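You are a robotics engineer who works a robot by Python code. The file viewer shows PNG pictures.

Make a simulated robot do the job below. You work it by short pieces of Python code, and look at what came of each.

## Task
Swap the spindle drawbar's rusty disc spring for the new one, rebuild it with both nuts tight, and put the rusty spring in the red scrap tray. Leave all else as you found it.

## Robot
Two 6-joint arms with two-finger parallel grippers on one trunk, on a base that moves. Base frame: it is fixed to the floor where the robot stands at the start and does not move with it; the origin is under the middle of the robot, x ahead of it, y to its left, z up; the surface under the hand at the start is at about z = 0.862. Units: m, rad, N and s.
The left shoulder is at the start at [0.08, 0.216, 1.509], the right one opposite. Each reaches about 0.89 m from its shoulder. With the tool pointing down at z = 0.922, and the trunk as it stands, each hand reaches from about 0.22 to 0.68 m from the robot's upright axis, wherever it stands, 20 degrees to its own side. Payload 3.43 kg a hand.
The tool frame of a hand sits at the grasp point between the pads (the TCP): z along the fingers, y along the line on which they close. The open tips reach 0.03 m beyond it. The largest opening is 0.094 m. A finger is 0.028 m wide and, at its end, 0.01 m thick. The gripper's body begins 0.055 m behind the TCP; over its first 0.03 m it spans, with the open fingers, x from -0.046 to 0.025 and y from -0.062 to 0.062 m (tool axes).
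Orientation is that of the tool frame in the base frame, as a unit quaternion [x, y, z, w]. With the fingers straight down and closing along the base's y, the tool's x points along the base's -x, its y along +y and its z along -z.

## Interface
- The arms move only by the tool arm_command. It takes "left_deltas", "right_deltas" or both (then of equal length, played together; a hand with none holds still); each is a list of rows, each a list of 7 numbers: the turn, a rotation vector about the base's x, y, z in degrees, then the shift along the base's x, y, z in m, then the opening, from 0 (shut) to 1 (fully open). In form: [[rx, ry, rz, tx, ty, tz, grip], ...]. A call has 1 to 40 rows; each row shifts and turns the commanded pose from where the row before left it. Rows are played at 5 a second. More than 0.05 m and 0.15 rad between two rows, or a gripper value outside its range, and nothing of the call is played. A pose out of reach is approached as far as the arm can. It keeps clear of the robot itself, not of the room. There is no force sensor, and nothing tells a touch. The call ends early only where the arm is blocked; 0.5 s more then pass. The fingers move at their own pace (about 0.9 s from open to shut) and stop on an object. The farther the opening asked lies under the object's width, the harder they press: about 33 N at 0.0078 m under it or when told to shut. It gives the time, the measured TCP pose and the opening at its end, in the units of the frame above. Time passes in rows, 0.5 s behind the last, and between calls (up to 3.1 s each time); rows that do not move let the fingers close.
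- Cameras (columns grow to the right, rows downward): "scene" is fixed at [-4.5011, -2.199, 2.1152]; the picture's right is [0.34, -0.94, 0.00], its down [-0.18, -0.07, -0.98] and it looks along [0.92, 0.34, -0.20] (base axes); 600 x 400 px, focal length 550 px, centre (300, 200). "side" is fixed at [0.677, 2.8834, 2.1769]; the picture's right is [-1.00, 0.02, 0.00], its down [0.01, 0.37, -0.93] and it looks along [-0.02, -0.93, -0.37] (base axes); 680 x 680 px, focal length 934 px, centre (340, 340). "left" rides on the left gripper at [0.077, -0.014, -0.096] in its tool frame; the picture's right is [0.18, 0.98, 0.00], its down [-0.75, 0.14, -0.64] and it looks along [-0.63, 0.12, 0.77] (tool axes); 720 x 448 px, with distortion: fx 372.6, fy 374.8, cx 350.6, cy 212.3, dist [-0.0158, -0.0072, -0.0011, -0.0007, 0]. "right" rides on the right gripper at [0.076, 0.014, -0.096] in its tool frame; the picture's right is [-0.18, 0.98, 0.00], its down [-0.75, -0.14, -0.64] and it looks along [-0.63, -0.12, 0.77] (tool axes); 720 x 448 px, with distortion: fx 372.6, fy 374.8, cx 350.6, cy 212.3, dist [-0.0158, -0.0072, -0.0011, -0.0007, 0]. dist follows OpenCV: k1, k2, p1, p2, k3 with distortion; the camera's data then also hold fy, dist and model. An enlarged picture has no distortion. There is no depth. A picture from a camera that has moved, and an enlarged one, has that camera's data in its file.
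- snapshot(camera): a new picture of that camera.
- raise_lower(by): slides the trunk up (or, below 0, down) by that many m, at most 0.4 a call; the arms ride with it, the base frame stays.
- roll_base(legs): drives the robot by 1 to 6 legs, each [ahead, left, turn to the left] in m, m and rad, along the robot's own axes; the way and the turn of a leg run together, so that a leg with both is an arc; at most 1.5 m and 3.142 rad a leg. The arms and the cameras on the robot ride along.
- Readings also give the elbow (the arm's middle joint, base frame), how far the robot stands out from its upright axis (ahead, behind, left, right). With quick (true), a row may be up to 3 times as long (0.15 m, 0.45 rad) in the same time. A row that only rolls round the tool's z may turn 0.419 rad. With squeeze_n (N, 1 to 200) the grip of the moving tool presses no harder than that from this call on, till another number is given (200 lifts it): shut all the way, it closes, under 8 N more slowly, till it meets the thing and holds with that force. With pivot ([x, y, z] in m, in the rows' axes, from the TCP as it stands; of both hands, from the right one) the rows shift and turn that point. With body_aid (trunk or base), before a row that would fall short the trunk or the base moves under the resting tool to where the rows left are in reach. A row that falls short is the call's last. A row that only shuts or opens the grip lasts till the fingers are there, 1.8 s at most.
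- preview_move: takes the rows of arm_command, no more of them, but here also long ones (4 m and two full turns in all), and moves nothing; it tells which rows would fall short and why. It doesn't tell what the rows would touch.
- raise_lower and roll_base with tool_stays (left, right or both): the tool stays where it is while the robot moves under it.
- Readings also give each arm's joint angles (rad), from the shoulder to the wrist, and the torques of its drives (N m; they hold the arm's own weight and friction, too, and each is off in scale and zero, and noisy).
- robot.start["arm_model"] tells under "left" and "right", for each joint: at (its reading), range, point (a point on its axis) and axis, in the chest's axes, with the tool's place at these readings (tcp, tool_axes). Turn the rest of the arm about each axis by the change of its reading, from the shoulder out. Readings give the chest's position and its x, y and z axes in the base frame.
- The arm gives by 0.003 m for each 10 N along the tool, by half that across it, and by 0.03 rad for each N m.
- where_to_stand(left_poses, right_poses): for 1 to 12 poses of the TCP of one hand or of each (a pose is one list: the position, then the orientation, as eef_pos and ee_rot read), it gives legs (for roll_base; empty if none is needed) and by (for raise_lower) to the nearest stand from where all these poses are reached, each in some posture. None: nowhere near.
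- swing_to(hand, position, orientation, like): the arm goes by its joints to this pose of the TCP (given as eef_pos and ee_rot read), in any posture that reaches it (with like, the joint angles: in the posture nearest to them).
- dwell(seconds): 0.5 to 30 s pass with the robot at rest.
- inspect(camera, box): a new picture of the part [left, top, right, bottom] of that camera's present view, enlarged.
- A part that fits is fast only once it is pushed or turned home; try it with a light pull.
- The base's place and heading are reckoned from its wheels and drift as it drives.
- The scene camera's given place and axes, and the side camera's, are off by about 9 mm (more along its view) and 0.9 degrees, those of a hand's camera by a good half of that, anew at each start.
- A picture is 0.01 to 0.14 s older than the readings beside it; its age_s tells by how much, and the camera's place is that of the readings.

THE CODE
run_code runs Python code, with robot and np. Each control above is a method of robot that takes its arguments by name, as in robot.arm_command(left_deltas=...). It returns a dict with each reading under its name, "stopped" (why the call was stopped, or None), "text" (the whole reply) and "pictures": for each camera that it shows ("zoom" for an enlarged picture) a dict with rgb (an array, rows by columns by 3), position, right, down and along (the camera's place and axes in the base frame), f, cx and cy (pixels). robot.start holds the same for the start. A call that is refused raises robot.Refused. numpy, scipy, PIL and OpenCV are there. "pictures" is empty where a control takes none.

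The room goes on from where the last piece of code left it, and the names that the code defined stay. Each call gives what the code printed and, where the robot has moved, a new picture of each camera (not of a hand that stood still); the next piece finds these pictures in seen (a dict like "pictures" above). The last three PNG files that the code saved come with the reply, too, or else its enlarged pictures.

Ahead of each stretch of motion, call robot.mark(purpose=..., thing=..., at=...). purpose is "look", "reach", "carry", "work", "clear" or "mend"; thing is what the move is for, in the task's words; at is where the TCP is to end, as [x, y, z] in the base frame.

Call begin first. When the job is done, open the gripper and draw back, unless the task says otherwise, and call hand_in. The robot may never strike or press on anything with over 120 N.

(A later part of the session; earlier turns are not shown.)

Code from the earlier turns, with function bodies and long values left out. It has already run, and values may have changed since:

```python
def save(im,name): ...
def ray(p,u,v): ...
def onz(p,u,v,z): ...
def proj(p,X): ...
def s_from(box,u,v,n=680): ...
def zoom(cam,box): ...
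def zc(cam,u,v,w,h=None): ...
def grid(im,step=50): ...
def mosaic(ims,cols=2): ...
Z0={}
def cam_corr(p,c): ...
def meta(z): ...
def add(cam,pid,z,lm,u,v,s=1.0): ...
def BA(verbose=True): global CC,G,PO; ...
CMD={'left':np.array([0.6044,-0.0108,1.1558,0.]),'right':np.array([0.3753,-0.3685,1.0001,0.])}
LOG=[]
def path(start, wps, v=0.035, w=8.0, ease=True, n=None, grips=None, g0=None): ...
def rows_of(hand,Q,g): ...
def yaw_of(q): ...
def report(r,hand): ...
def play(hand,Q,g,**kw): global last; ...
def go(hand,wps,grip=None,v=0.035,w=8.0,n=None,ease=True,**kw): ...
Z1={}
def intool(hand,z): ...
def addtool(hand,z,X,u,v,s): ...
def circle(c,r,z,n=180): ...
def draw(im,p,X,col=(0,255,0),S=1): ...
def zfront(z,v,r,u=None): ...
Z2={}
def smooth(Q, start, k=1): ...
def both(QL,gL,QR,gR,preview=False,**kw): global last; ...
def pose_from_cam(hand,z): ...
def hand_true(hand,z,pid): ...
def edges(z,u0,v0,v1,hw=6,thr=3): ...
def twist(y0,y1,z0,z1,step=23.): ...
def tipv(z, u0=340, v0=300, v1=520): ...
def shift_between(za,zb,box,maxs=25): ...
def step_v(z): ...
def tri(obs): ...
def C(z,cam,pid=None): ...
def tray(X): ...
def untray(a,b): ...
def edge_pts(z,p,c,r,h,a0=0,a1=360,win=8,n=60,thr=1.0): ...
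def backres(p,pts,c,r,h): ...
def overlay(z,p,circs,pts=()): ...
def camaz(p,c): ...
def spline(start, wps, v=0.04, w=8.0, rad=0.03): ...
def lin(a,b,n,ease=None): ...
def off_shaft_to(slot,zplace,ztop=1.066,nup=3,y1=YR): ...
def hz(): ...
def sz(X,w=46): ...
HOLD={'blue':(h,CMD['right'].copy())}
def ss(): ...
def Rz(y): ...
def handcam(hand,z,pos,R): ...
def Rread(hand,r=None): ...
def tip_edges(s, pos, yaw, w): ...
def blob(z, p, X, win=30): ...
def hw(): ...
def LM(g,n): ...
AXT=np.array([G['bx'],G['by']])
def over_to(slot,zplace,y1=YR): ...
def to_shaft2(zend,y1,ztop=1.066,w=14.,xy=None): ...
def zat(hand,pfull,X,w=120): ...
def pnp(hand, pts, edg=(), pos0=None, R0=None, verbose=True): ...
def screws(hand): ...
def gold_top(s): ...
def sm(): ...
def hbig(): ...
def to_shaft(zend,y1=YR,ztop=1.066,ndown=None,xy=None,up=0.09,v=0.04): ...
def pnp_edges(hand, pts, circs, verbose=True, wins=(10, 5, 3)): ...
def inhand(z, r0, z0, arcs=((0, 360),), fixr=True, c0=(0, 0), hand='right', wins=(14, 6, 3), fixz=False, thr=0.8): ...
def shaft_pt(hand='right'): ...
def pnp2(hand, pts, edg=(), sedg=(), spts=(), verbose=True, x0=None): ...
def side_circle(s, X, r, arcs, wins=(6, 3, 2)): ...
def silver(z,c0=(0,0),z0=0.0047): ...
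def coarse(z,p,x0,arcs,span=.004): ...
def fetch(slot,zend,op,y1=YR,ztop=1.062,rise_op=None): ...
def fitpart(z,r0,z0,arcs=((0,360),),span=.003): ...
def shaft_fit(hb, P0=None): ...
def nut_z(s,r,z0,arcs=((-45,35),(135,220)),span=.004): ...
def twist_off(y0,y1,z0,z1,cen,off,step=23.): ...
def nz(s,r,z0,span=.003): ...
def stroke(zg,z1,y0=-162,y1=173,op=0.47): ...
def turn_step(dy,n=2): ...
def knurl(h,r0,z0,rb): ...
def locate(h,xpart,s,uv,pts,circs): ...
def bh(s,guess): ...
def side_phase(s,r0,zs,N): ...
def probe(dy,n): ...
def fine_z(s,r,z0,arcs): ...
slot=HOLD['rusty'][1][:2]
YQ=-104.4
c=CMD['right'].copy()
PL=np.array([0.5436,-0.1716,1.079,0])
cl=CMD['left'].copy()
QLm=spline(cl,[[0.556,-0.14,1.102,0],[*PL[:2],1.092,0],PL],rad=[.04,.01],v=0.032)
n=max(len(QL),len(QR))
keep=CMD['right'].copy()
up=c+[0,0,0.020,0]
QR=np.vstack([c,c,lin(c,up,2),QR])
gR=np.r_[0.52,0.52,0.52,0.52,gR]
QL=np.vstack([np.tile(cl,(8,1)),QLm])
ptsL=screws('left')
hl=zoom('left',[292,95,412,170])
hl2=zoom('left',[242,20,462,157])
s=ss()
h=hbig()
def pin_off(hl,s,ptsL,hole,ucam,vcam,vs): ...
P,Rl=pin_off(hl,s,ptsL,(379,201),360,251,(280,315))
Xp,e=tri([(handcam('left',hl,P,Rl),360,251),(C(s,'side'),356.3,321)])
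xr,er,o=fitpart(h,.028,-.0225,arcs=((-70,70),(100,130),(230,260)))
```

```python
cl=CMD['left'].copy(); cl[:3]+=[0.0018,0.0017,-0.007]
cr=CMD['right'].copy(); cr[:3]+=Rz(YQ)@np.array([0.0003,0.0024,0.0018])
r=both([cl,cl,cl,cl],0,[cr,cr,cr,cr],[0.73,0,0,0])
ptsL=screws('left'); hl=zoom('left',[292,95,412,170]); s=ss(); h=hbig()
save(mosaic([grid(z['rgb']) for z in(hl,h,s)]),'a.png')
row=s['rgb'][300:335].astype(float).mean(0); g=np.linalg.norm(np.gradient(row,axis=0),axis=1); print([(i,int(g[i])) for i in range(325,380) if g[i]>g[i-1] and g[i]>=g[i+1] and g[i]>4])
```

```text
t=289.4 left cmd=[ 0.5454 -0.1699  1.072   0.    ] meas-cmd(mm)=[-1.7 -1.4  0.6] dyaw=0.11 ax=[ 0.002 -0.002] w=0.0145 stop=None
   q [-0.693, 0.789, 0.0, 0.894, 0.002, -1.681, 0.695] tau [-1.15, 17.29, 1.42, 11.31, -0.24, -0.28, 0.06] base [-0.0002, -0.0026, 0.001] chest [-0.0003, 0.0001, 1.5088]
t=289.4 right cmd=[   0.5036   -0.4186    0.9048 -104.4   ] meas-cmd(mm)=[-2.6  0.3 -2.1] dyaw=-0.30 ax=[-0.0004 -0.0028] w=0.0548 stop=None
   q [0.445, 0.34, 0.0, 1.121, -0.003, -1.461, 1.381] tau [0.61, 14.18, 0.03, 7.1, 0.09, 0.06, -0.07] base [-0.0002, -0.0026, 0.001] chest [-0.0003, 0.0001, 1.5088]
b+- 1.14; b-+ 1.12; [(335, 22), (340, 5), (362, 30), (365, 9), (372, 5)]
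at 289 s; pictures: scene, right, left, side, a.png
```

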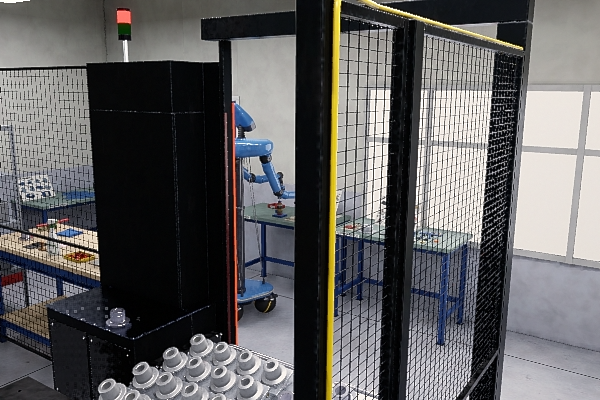

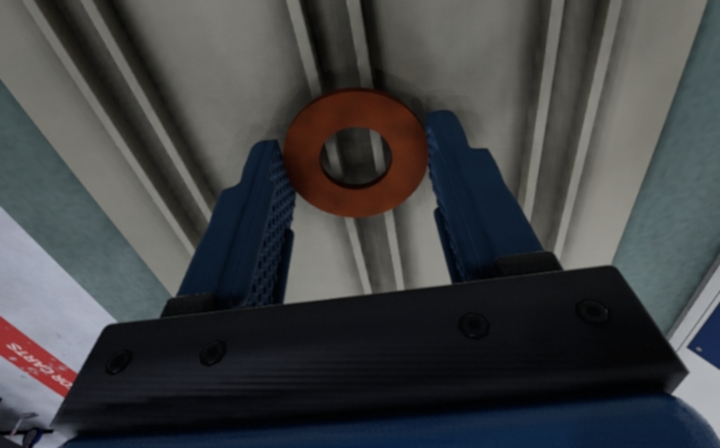

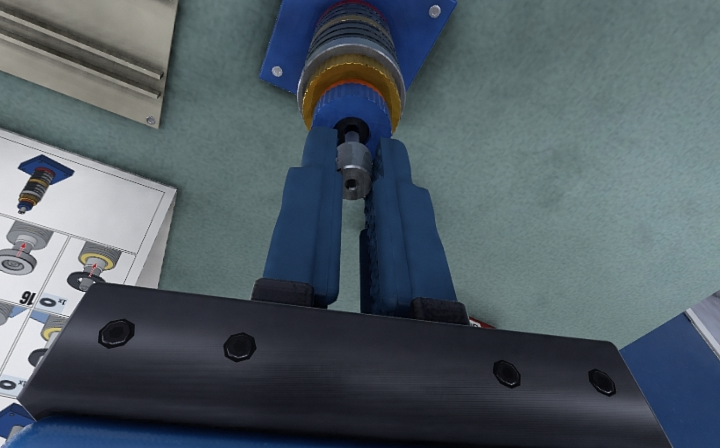

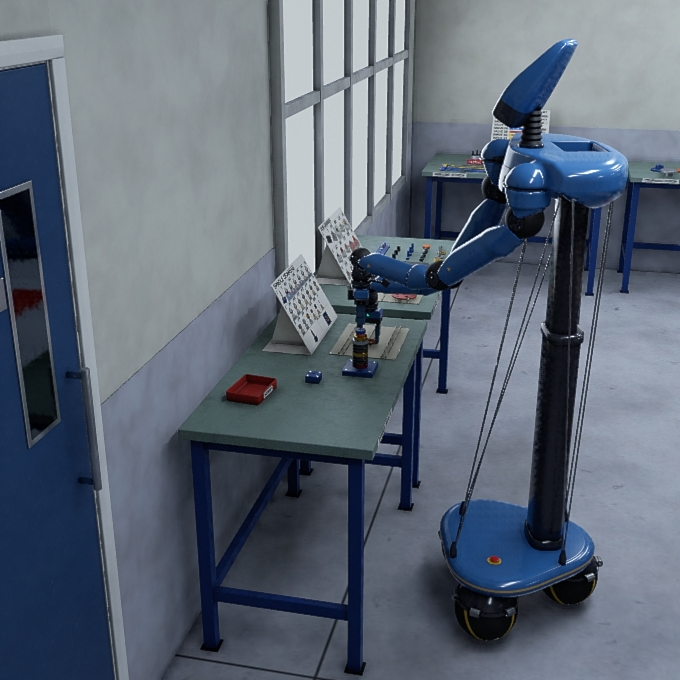

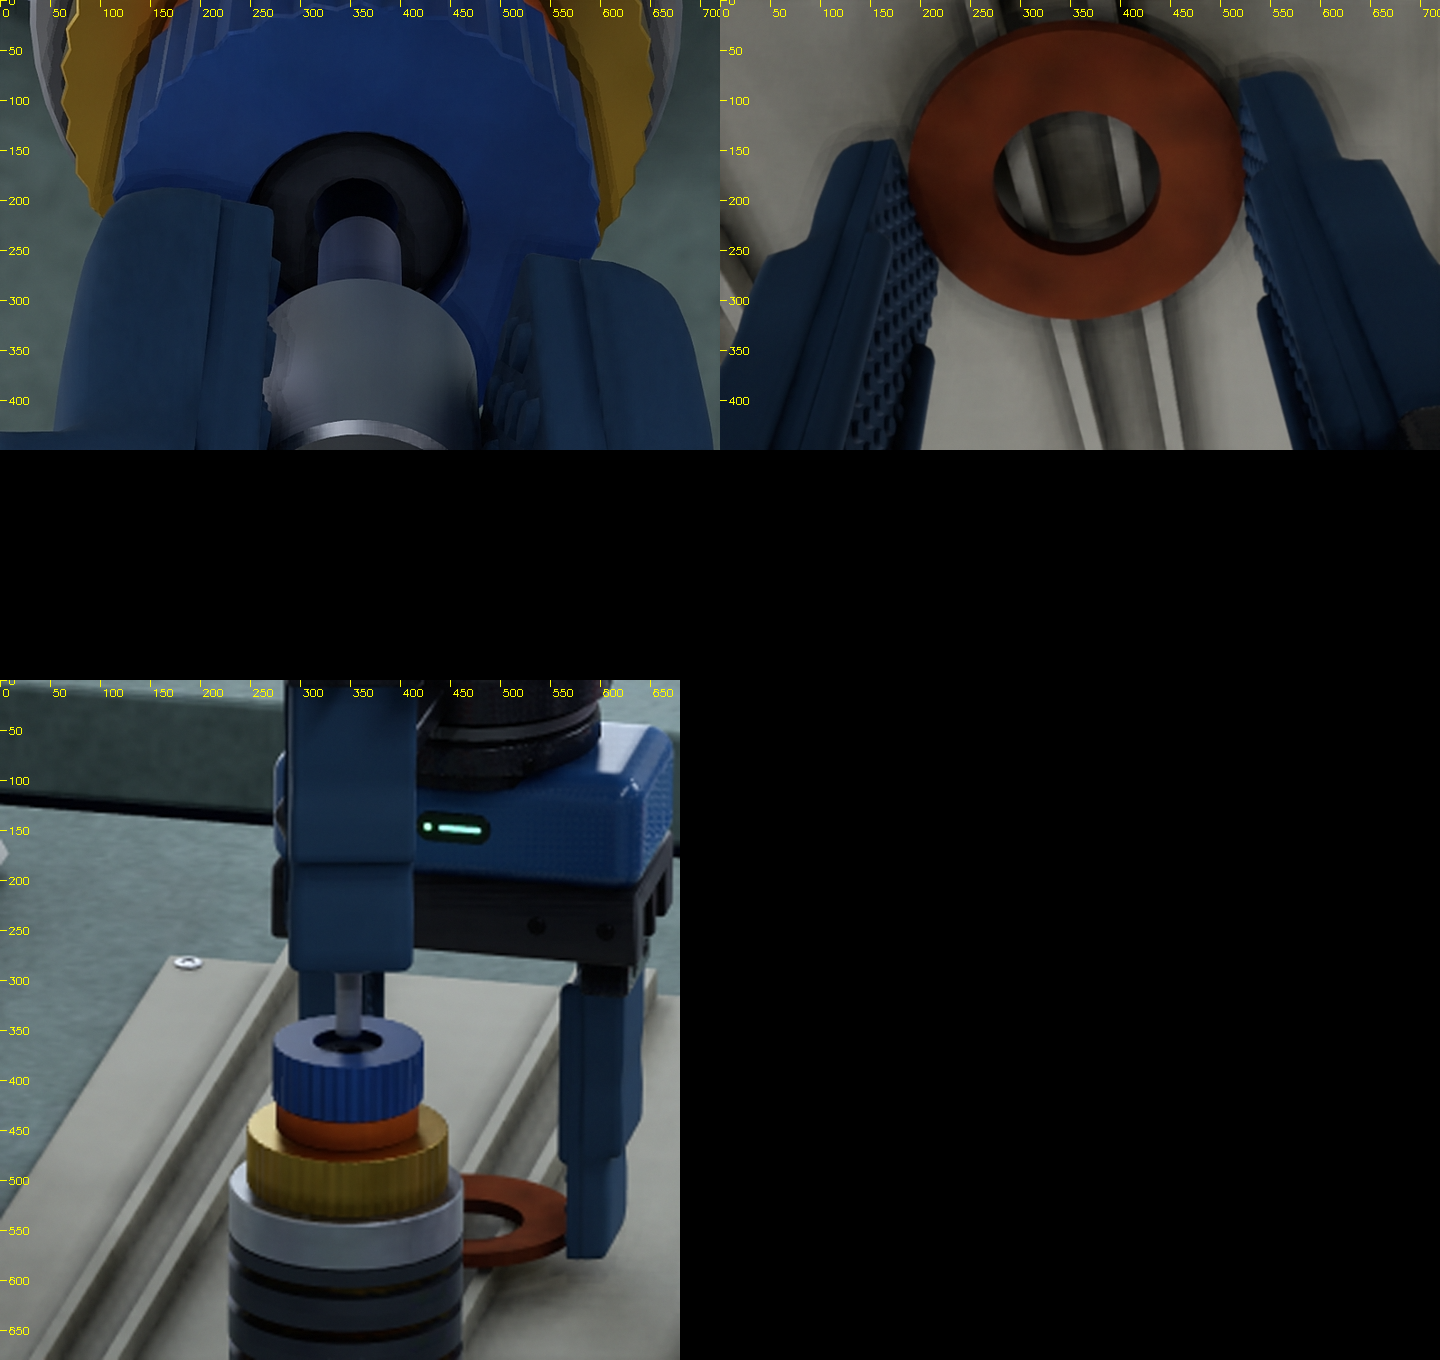

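```python
import inspect as I
robot.mark(purpose='work',thing='pin: push it back into the top of the drawbar',at=[0.5437,-0.1713,1.0535])
a=CMD['left'].copy(); b=a.copy(); b[2]=1.0525
r=play('left',lin(a,b,7,[1,1.3,1.3,1.2,1,1,.7]),0.0)
z=ss(); 
print(Z1['s']['rgb'].shape,z['rgb'].shape)
save(mosaic([z['rgb'],Z1['s']['rgb']]),'a.png')
```

```text
t=291.2 left cmd=[ 0.5454 -0.1699  1.0525  0.    ] meas-cmd(mm)=[-1.3 -0.7  3.6] dyaw=0.11 ax=[-0.004 -0.002] w=0.0145 stop=None
   q [-0.689, 0.801, 0.0, 0.813, 0.005, -1.618, 0.691] tau [0.53, 14.9, 1.38, 8.86, -0.87, 0.44, 0.07] base [-0.0003, -0.0026, 0.001] chest [-0.0018, -0.0, 1.5086]
(680, 680, 3) (680, 680, 3)
at 291 s; pictures: scene, left, side, a.png
```

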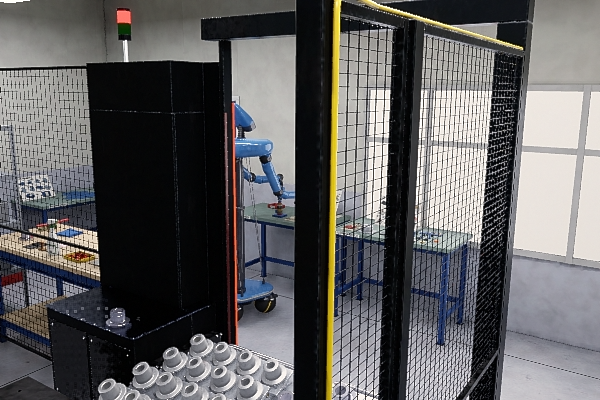

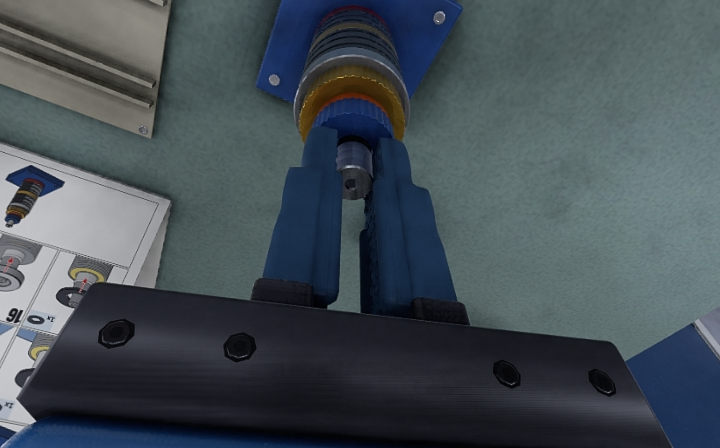

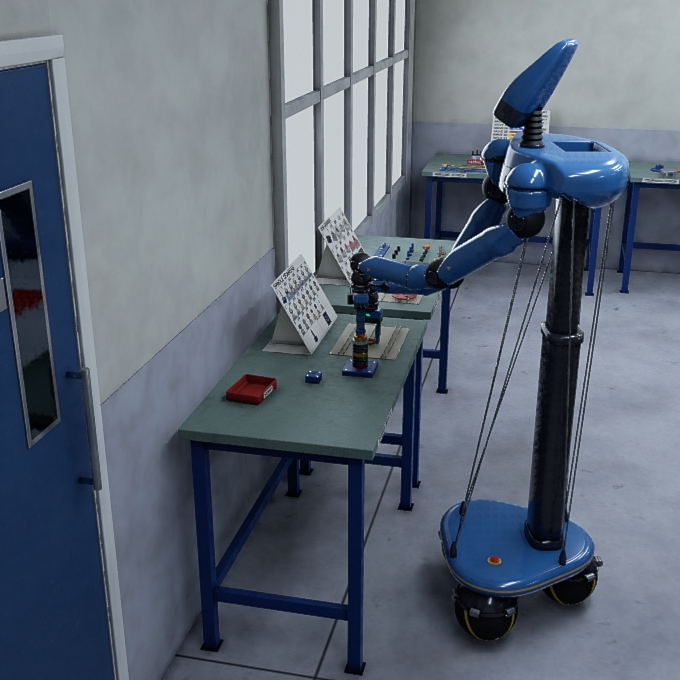

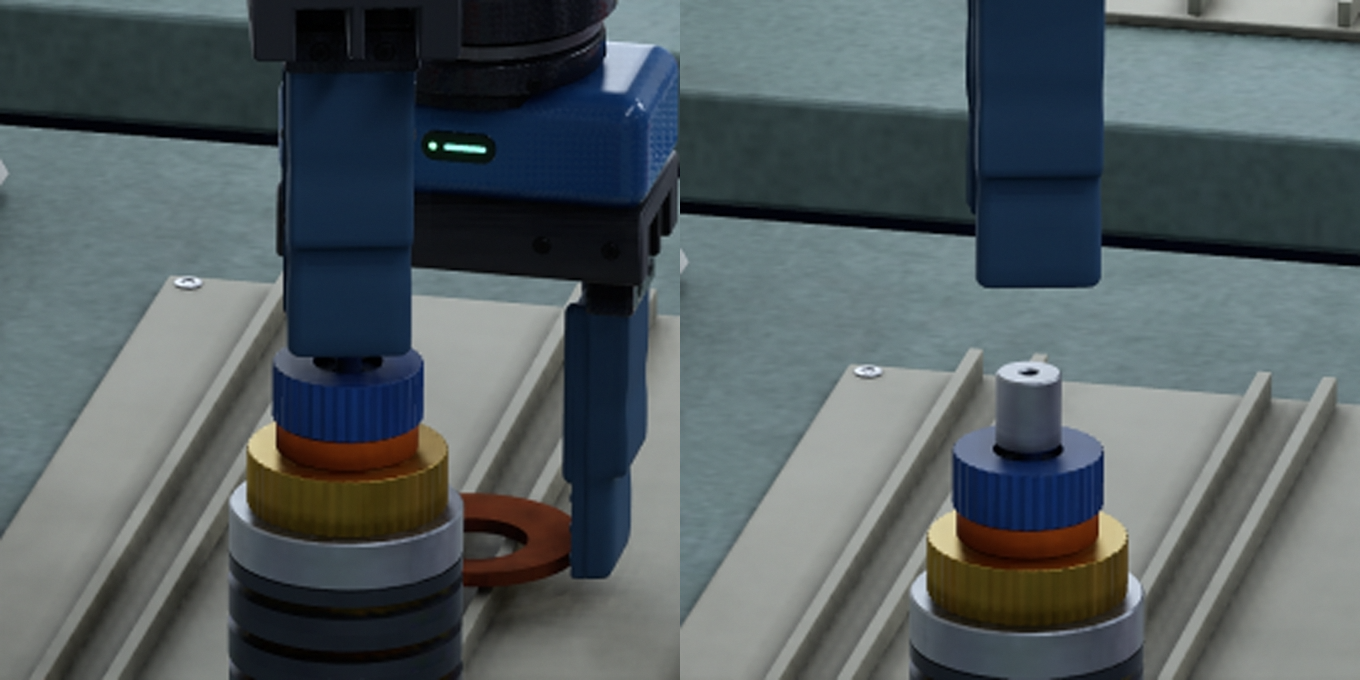

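```python
a=CMD['left'].copy(); b=a.copy(); b[2]=1.0455
r=play('left',lin(a,b,4),0.0)
z=ss(); h=zoom('left',[290,70,430,230])
save(mosaic([z['rgb'],h['rgb']]),'a.png')
for e in LOG[:12]: print(e[0],e[1],e[2][e[0]+'_eef_pos'],e[2][e[0]+'_width'],e[2]['chest position'])
```

```text
t=292.3 left cmd=[ 0.5454 -0.1699  1.0455  0.    ] meas-cmd(mm)=[-1.3 -0.4  4.8] dyaw=0.11 ax=[-0.002 -0.002] w=0.0146 stop=None
   q [-0.691, 0.806, 0.0, 0.785, 0.003, -1.593, 0.691] tau [0.44, 13.03, 1.23, 7.04, -0.78, 0.59, 0.04] base [-0.0002, -0.0026, 0.001] chest [-0.0021, 0.0015, 1.5079]
left [ 0.544 -0.17   1.1    0.   ] [0.543, -0.1715, 1.1011] 0.0417 [0.0003, -0.0008, 1.5083]
left [ 0.5445 -0.17    1.0525  0.    ] [0.5444, -0.1701, 1.0531] 0.028 [0.0002, -0.001, 1.5083]
left [ 0.5445 -0.17    1.0525  0.    ] [0.5447, -0.1703, 1.0535] 0.0145 [0.0003, -0.001, 1.5083]
left [ 0.5445 -0.17    1.0585  0.    ] [0.5444, -0.1698, 1.0541] 0.0145 [0.0013, -0.001, 1.5084]
left [ 0.5445 -0.17    1.0635  0.    ] [0.5445, -0.1709, 1.0631] 0.0145 [0.0002, 0.0005, 1.5071]
left [0.64 0.06 1.13 0.  ] [0.6425, 0.0618, 1.1275] 0.0145 [0.0006, 0.0004, 1.507]
right [   0.5441   -0.1715    1.066  -160.    ] [0.5457, -0.1699, 1.0645] 0.0581 [0.0006, 0.0004, 1.507]
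right [   0.5433   -0.171     1.0385 -160.    ] [0.5425, -0.1713, 1.0375] 0.0522 [-0.0005, -0.0011, 1.5083]
right [   0.5433   -0.171     1.0385 -160.    ] [0.5433, -0.1712, 1.0374] 0.0348 [-0.0009, -0.001, 1.5083]
right [  0.5433  -0.171    1.0385 -40.    ] [0.5451, -0.1708, 1.0389] 0.0348 [0.0019, 0.0007, 1.5077]
right [  0.5433  -0.171    1.041  172.    ] [0.544, -0.1701, 1.0392] 0.035 [0.0014, 0.0008, 1.5077]
right [  0.5433  -0.171    1.0432 173.    ] [0.5434, -0.1701, 1.0406] 0.0349 [0.0012, 0.0001, 1.5078]
at 292 s; pictures: scene, left, side, a.png
```

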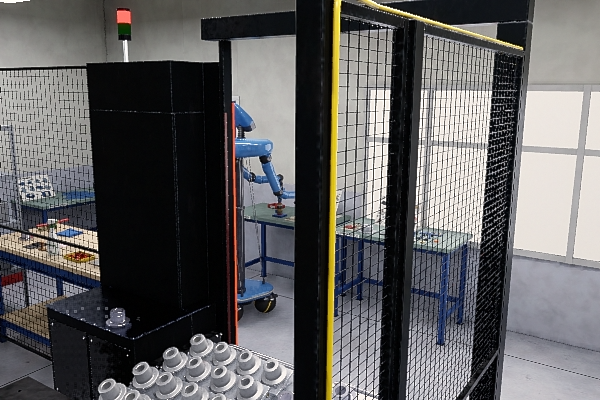

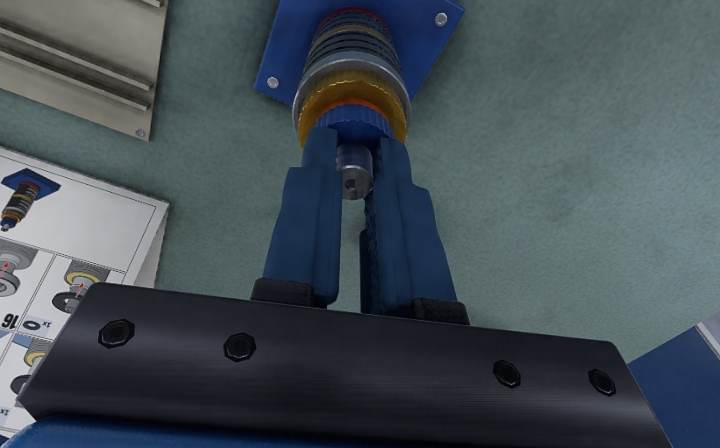

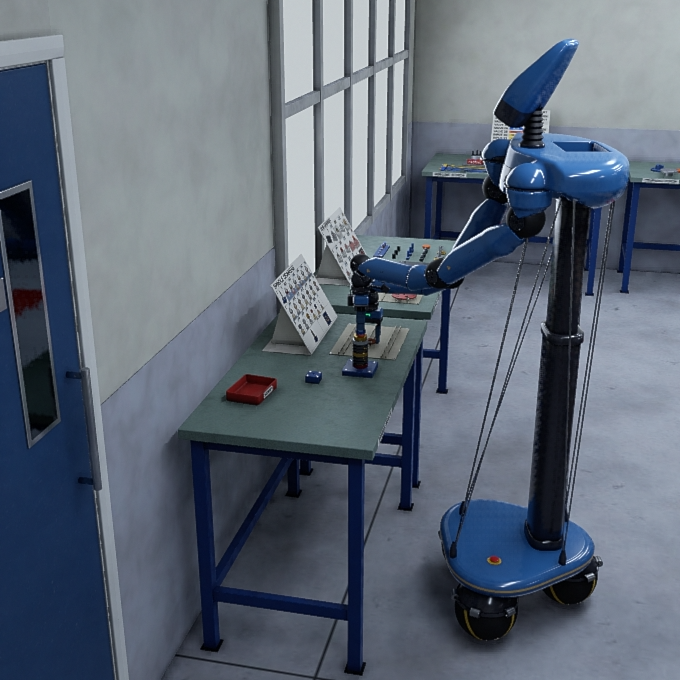

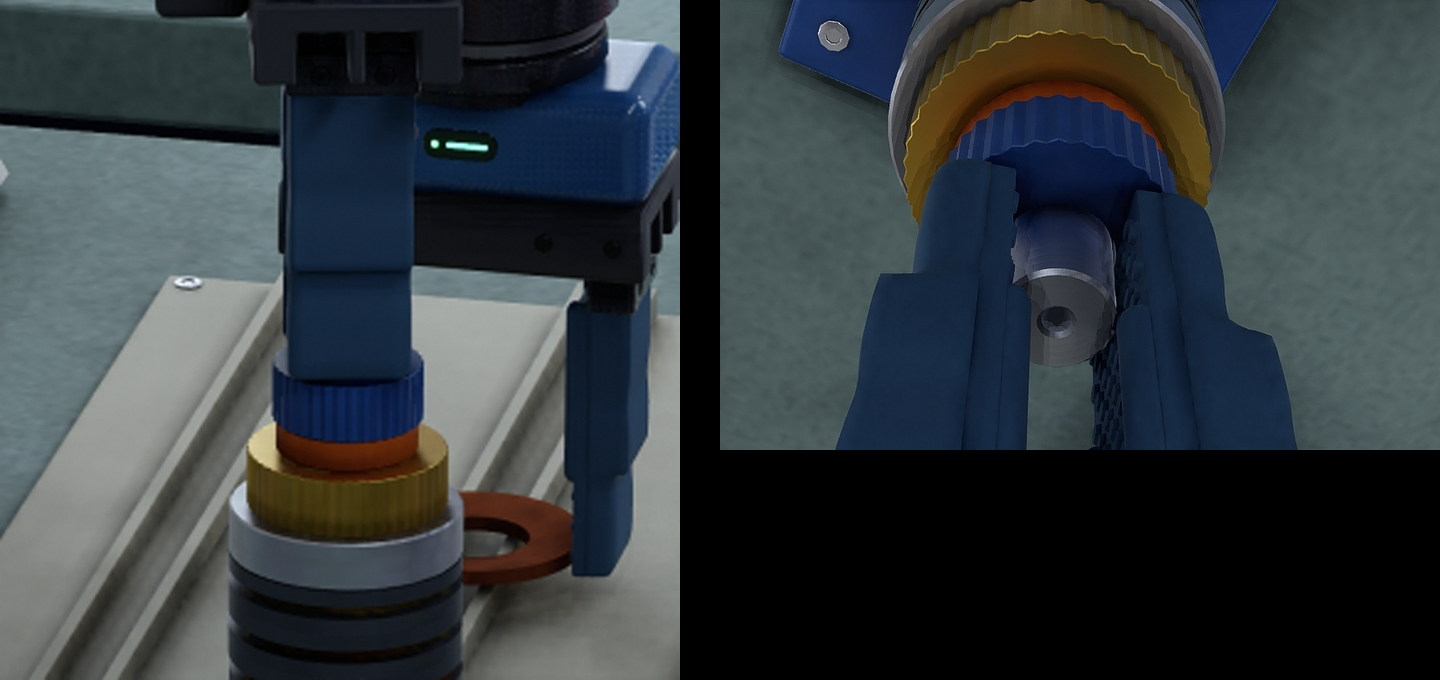

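```python
for k,v in Z1.items(): print(k, v['rgb'].shape, np.round(v['position'],4), v['f'], v['cx'], v['cy'])
print(h['position'],h['f'],h['cx'],h['cy'])
save(mosaic([Z1['pin']['rgb'],Z1['b1']['rgb'],Z1['k']['rgb'],Z1['f']['rgb']]),'a.png')
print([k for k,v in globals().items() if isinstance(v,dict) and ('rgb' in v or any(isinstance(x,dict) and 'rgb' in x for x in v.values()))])
for e in LOG[-10:]: print(e[0],e[1],e[2][e[0]+'_eef_pos'],e[2][e[0]+'_width'],e[2]['chest position'])
```

```text
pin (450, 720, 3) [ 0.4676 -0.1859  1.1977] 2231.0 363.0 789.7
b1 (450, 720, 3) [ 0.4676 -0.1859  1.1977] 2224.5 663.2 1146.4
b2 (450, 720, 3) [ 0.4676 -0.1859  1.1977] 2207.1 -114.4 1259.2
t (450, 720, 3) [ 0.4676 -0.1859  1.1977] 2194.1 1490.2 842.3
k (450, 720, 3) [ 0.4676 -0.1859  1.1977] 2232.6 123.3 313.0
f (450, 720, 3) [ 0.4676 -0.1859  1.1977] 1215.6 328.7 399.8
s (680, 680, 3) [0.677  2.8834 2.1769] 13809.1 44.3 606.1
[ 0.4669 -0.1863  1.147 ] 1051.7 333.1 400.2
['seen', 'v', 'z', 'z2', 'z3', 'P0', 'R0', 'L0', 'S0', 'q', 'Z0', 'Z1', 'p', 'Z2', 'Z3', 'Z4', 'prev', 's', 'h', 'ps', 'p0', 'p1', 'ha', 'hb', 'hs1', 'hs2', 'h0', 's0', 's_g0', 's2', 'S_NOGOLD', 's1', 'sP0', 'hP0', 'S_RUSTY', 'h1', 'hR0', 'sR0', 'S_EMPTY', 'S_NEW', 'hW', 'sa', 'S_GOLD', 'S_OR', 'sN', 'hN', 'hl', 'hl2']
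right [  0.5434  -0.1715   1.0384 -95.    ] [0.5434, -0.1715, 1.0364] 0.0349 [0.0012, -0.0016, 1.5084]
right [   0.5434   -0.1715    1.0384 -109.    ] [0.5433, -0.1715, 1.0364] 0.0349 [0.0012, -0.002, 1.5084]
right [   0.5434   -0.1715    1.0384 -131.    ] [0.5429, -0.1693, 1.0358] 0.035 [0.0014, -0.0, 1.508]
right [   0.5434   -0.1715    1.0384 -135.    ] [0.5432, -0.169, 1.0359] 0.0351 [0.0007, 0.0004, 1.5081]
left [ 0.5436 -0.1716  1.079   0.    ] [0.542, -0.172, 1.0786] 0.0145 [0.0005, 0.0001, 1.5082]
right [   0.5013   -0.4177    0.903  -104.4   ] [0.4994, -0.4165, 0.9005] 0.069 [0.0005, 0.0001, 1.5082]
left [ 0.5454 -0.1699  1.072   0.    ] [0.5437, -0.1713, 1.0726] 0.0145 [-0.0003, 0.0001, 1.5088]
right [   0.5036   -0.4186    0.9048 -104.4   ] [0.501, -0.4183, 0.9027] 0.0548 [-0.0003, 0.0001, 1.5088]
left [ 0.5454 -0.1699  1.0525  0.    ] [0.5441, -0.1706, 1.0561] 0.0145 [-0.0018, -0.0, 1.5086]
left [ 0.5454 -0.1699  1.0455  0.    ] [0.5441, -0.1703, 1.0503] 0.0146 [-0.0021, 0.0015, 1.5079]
at 292 s; pictures: a.png
```

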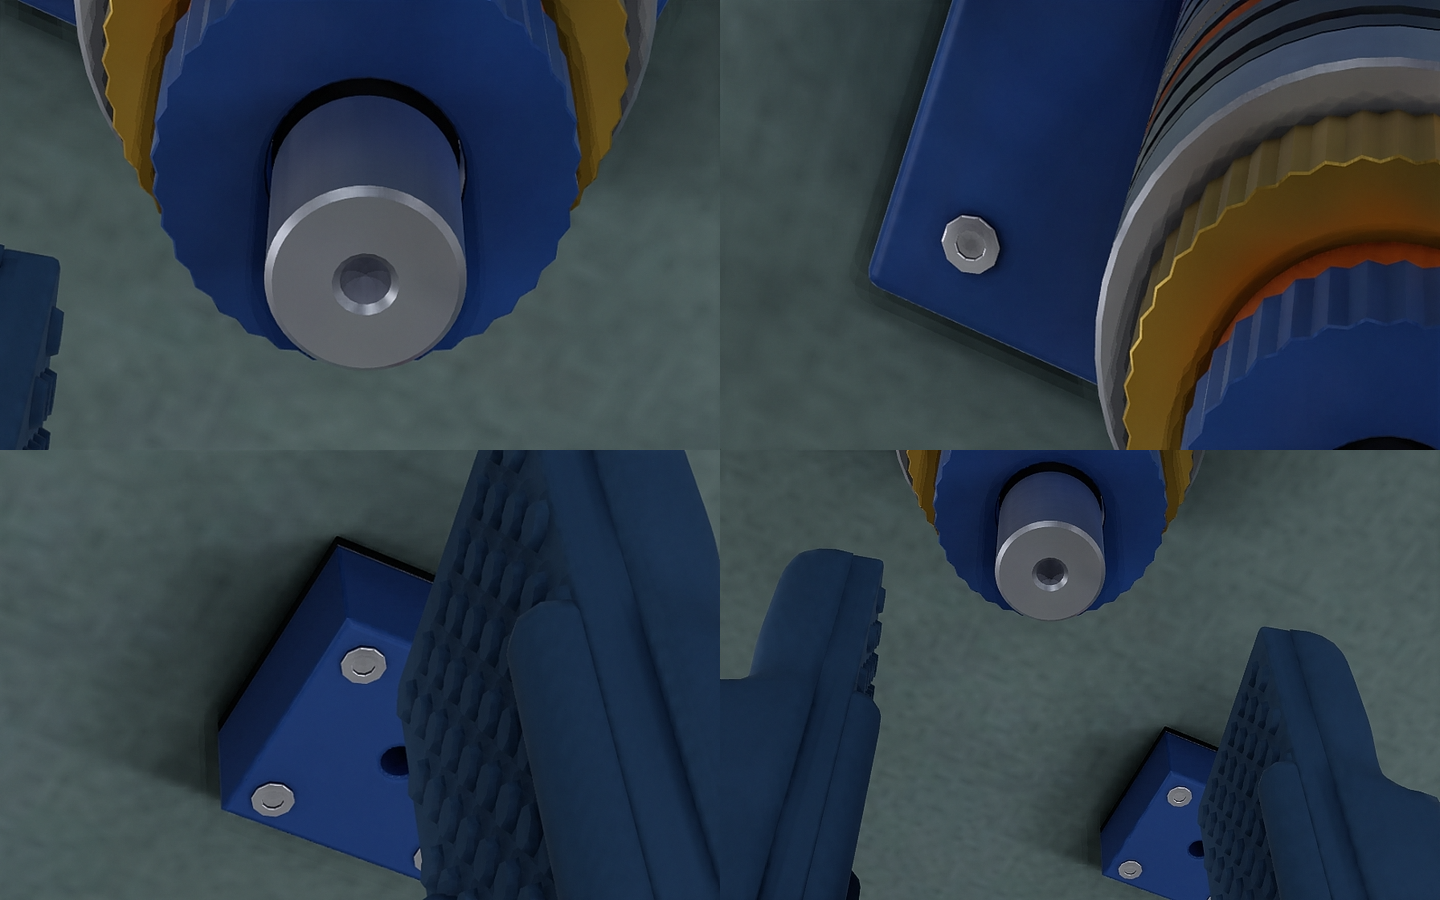

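```python
print(AXT)
for k in ['Z2','Z3','Z4']:
    d=globals()[k]
    print(k,[(kk,np.round(vv['position'],4).tolist(),vv['f']) for kk,vv in d.items()] if 'rgb' not in d else (d['position'],d['f']))
for k in ['hl','hl2','z2','z3']:
    d=globals()[k]; print(k,d['position'],d['f'],d['cx'],d['cy'])
h2=zoom('left',[295,120,415,195+0]); 
h3=zoom('left',[295,140,415,215]); 
save(mosaic([h3['rgb'],hl['rgb'],hl2['rgb']]),'a.png')
```

```text
[ 0.5437 -0.1712]
Z2 [('s', [0.677, 2.8834, 2.1769], 13809.1), ('l', [0.4683, -0.1859, 1.1526], 1488.1), ('s2', [0.677, 2.8834, 2.1769], 13809.1), ('l2', [0.4682, -0.1869, 1.1593], 1488.1)]
Z3 [('top', [0.6206, -0.1599, 1.1618], 2232.6), ('b1', [0.6206, -0.1599, 1.1618], 2226.1), ('b2', [0.6206, -0.1599, 1.1618], 2207.1), ('f1', [0.6206, -0.1599, 1.1618], 2231.0), ('f2', [0.6206, -0.1599, 1.1618], 1660.8), ('sp', [0.6206, -0.1599, 1.1618], 1859.4), ('t', [0.6206, -0.1599, 1.1618], 2101.7), ('s', [0.677, 2.8834, 2.1769], 13809.1), ('sl', [0.677, 2.8834, 2.1769], 13809.1)]
Z4 [('a', [0.6198, -0.1576, 1.1331], 1488.1), ('sa', [0.677, 2.8834, 2.1769], 13809.1), ('b', [0.493, -0.1105, 1.1344], 1488.1), ('sb', [0.677, 2.8834, 2.1769], 13809.1), ('c', [0.6156, -0.1956, 1.1351], 1488.1), ('sc', [0.677, 2.8834, 2.1769], 13809.1), ('d', [0.6164, -0.1953, 1.1361], 1488.1), ('sd', [0.677, 2.8834, 2.1769], 13809.1)]
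hl [ 0.4678 -0.1853  1.1684] 2232.6 351.2 700.7
hl2 [ 0.4661 -0.1871  1.1744] 1212.8 354.9 627.0
z2 [0.677  2.8834 2.1769] 14115.9 755.6 755.6
z3 [0.677  2.8834 2.1769] 14946.3 740.0 -260.0
at 292 s; pictures: a.png
```

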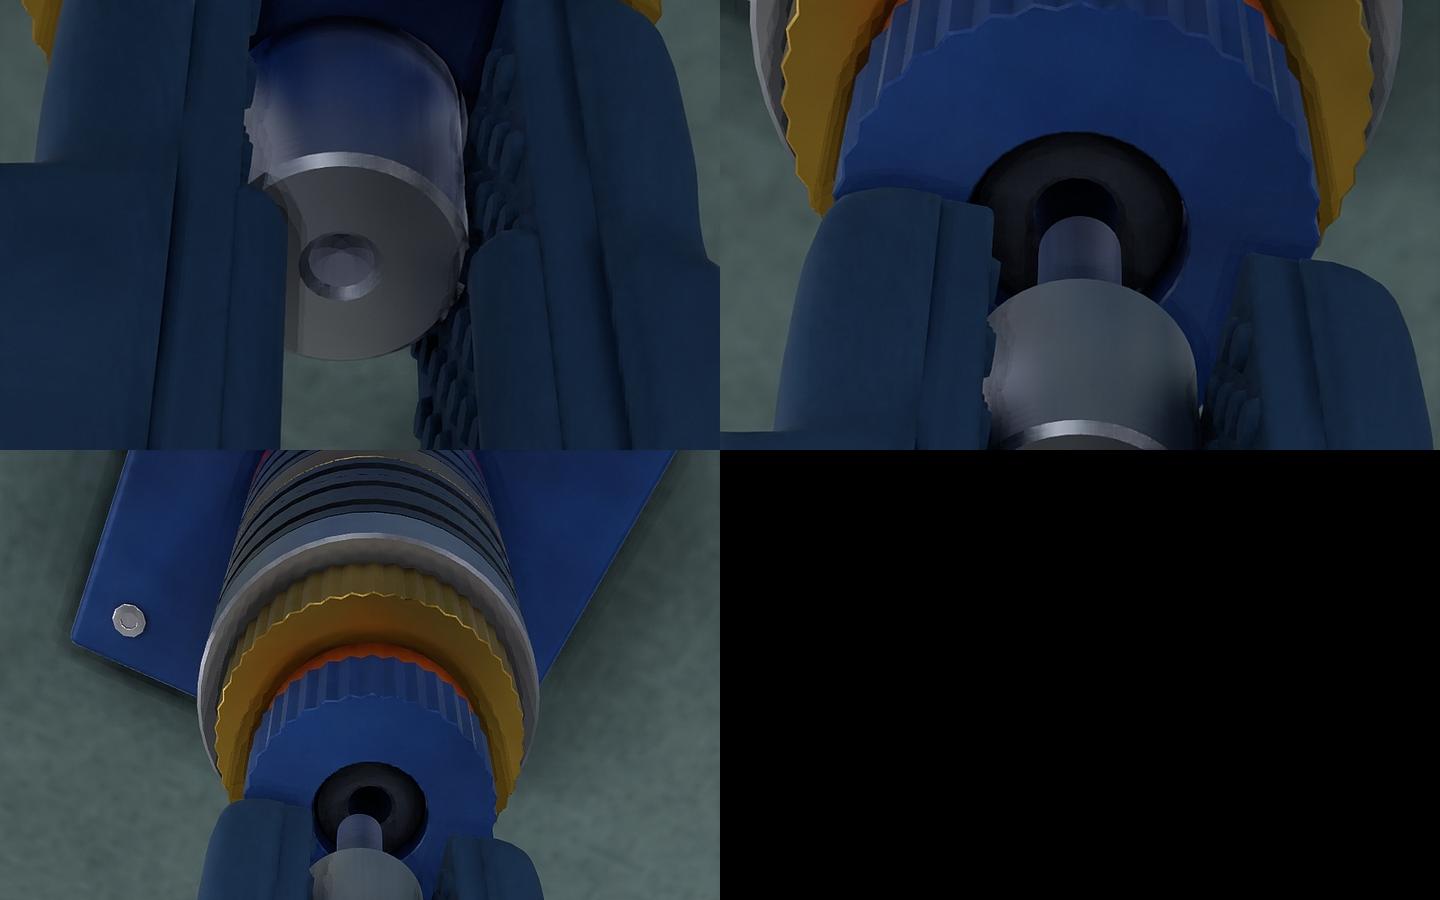

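```python
zz=Z2['l']; print(zz['cx'],zz['cy'],zz['along'])
best=None
hh=zoom('left',[270,110,450,222]); print(hh['f'],hh['cx'],hh['cy'],hh['along'])
save(mosaic([Z2['l']['rgb'],Z2['l2']['rgb'],hh['rgb']]),'a.png')
save(mosaic([Z2['s']['rgb'],Z2['s2']['rgb']]),'b.png')
pts=screws('left'); pos,Rr=pnp('left',pts)
cam=handcam('left',h3,pos,Rr)
o,d=ray(cam,340,262); t=((AXT-o[:2])@d[:2])/(d[:2]@d[:2]); print('pin top',o+t*d)
```

```text
322.0 408.9 [ 0.6255  0.1197 -0.7709]
1488.1 322.0 408.9 [ 0.6294  0.1178 -0.7681]
b+- 1.14; b-+ 1.13; b++ 0.09; pose [ 0.5441 -0.1714  1.0504] off axis mm [ 0.42 -0.24] true-cmd [-1.32 -1.5   4.93] sd [0.37 0.37 0.53] tilt [-0.0022 -0.0017] cost 0.65
pin top [ 0.5437 -0.1715  1.0345]
at 292 s; pictures: a.png, b.png
```

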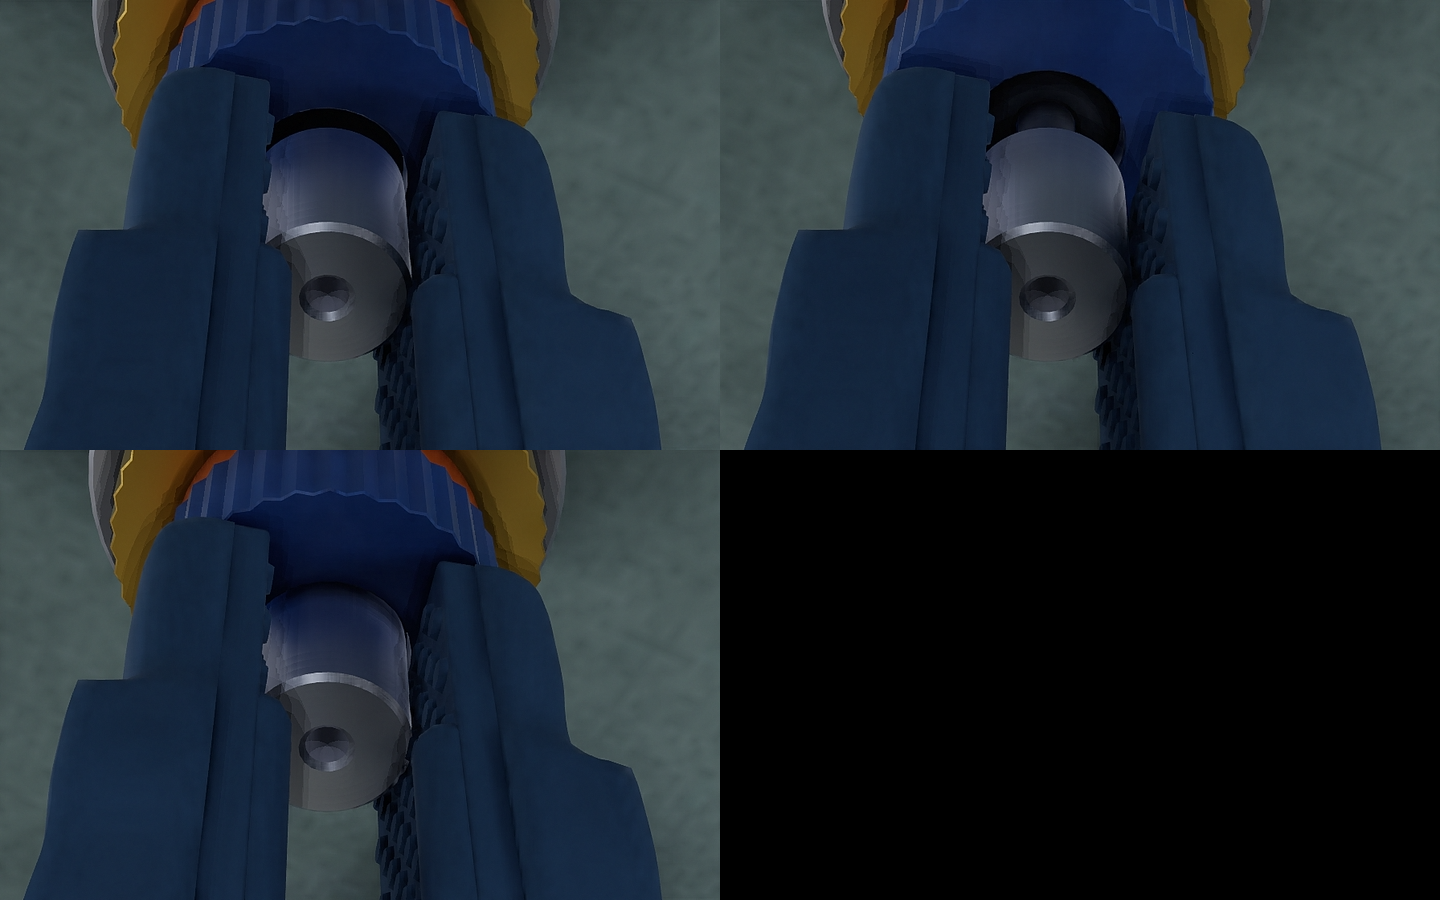

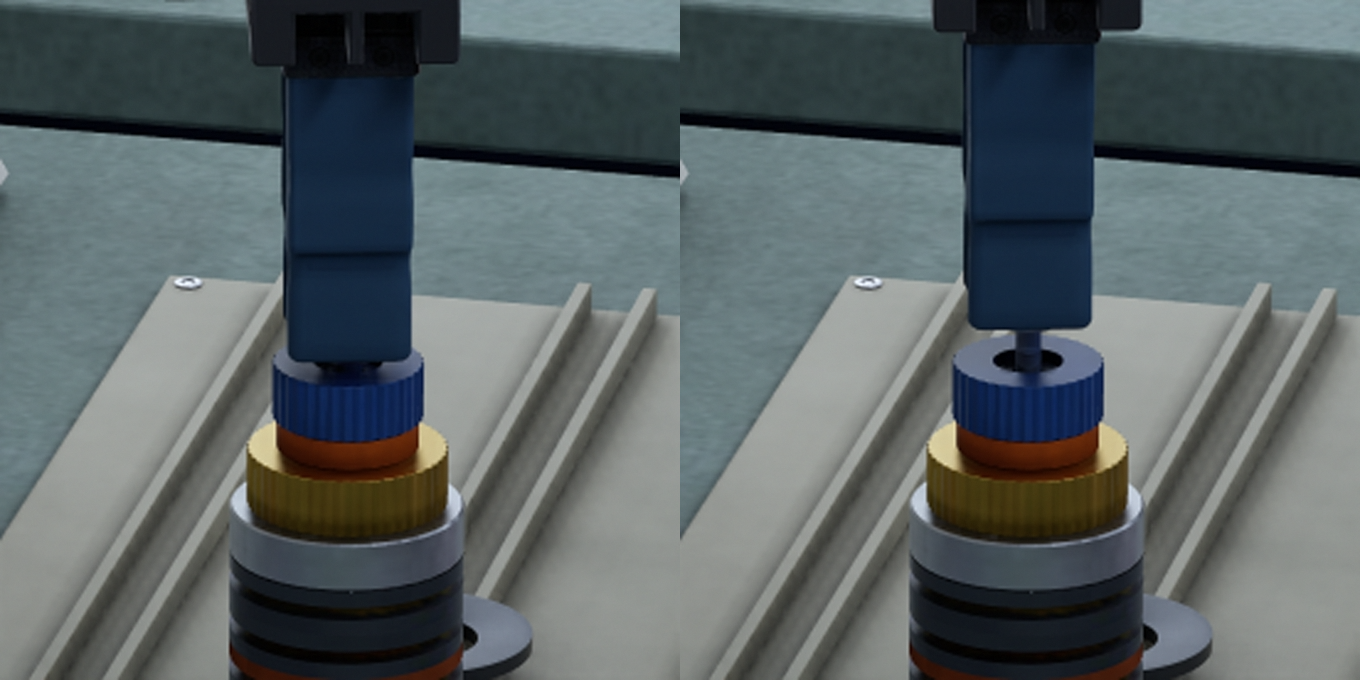

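```python
cam=handcam('left',hh,pos,Rr)
def zon(cam,u,v,r):
    # height where the ray meets the near side of a cylinder of radius r about the axis
    o,d=ray(cam,u,v); a=d[:2]@d[:2]; f=o[:2]-AXT; b=2*f@d[:2]; c=f@f-r*r; t=(-b-np.sqrt(b*b-4*a*c))/(2*a); return (o+t*d)
print('head top edge',zon(cam,335,222,0.008),'head bottom',zon(cam,335,128,0.008))
print('blue top edge',zon(cam,330,42,0.018))
print({k:np.round(LM(G,k),4) for k in ['shaft']})
print(Z0.keys())
f=robot.snapshot(camera='right')['pictures']['right']
pl=zoom('side',[262,245,345,360])
save(f['rgb'],'a.png'); save(pl['rgb'],'b.png'); save(mosaic([Z0['r_t1']['rgb'],Z0['r_t2']['rgb'],Z0['r_full']['rgb'],Z0['l_full']['rgb']]),'c.png')
```

```text
head top edge [ 0.5357 -0.1722  1.0347] head bottom [ 0.5357 -0.1722  1.0181]
blue top edge [ 0.526  -0.1746  1.0203]
{'shaft': array([ 0.5437, -0.1712,  1.0169])}
dict_keys(['s_base', 's_top', 's_block', 's_tray', 's_lf', 's_rf', 'r_base', 'r_t1', 'r_t2', 'r_sp', 'l_block', 'r_full', 'l_full'])
at 292 s; pictures: a.png, b.png, c.png
```

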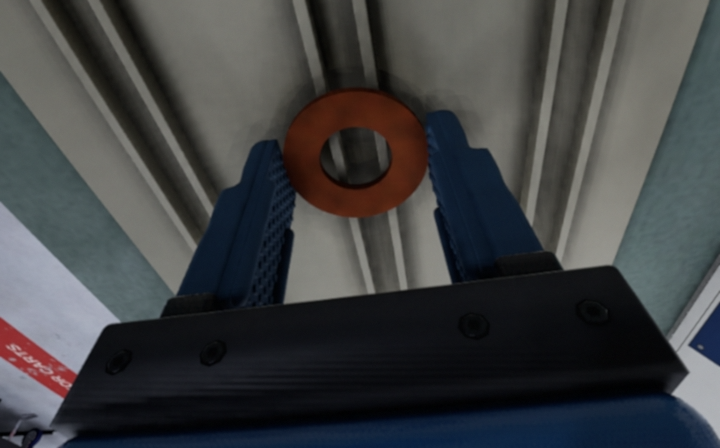

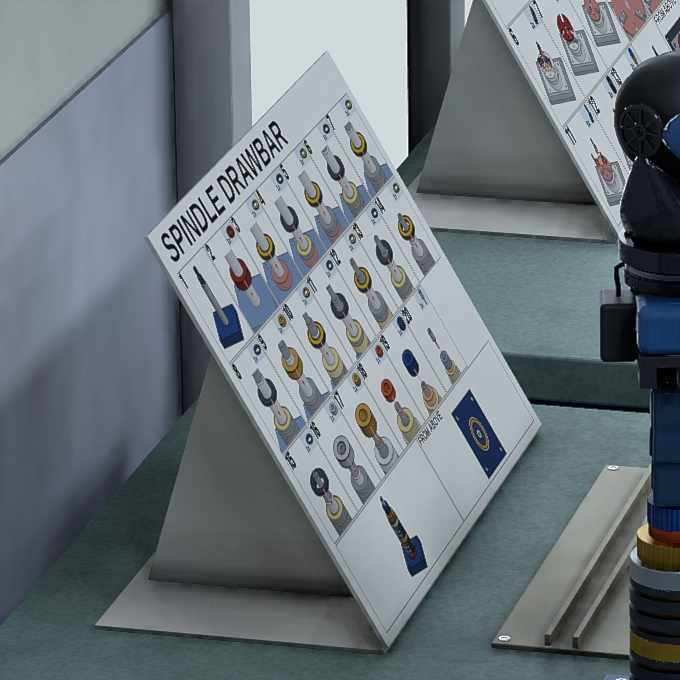

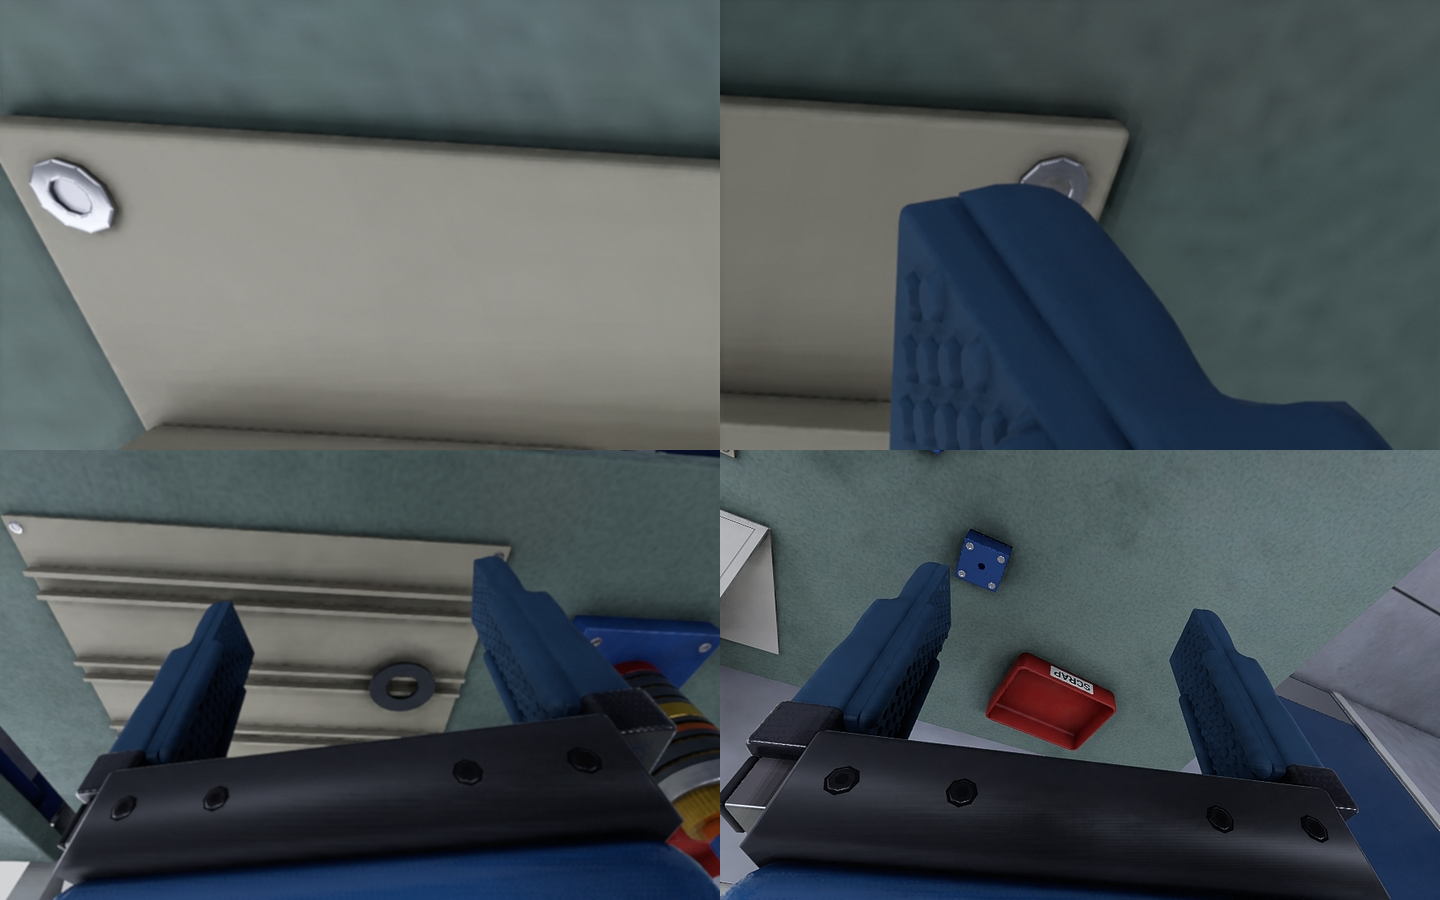

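```python
robot.mark(purpose='work',thing='pin: take the push off and try it with a light pull',at=[0.5437,-0.1713,1.0535])
a=CMD['left'].copy(); b=a.copy(); b[2]=1.0530
r=play('left',lin(a,b,3),0.0)
z=ss(); hh2=zoom('left',[270,110,450,222])
print(shift_between(Z2['s'],z,(290,230,410,270)))
save(mosaic([z['rgb'],hh2['rgb']]),'a.png')
```

```text
t=293.1 left cmd=[ 0.5454 -0.1699  1.053   0.    ] meas-cmd(mm)=[-1.1 -0.4 -2.6] dyaw=0.00 ax=[-0.008 -0.002] w=0.0146 stop=None
   q [-0.689, 0.799, 0.0, 0.801, 0.007, -1.606, 0.691] tau [1.96, 19.21, 1.46, 12.52, -1.38, 0.18, 0.02] base [-0.0002, -0.0026, 0.001] chest [-0.0003, -0.0015, 1.5082]
(np.float64(-4.521850739814798), np.float32(0.9825669))
at 293 s; pictures: scene, side, a.png
```

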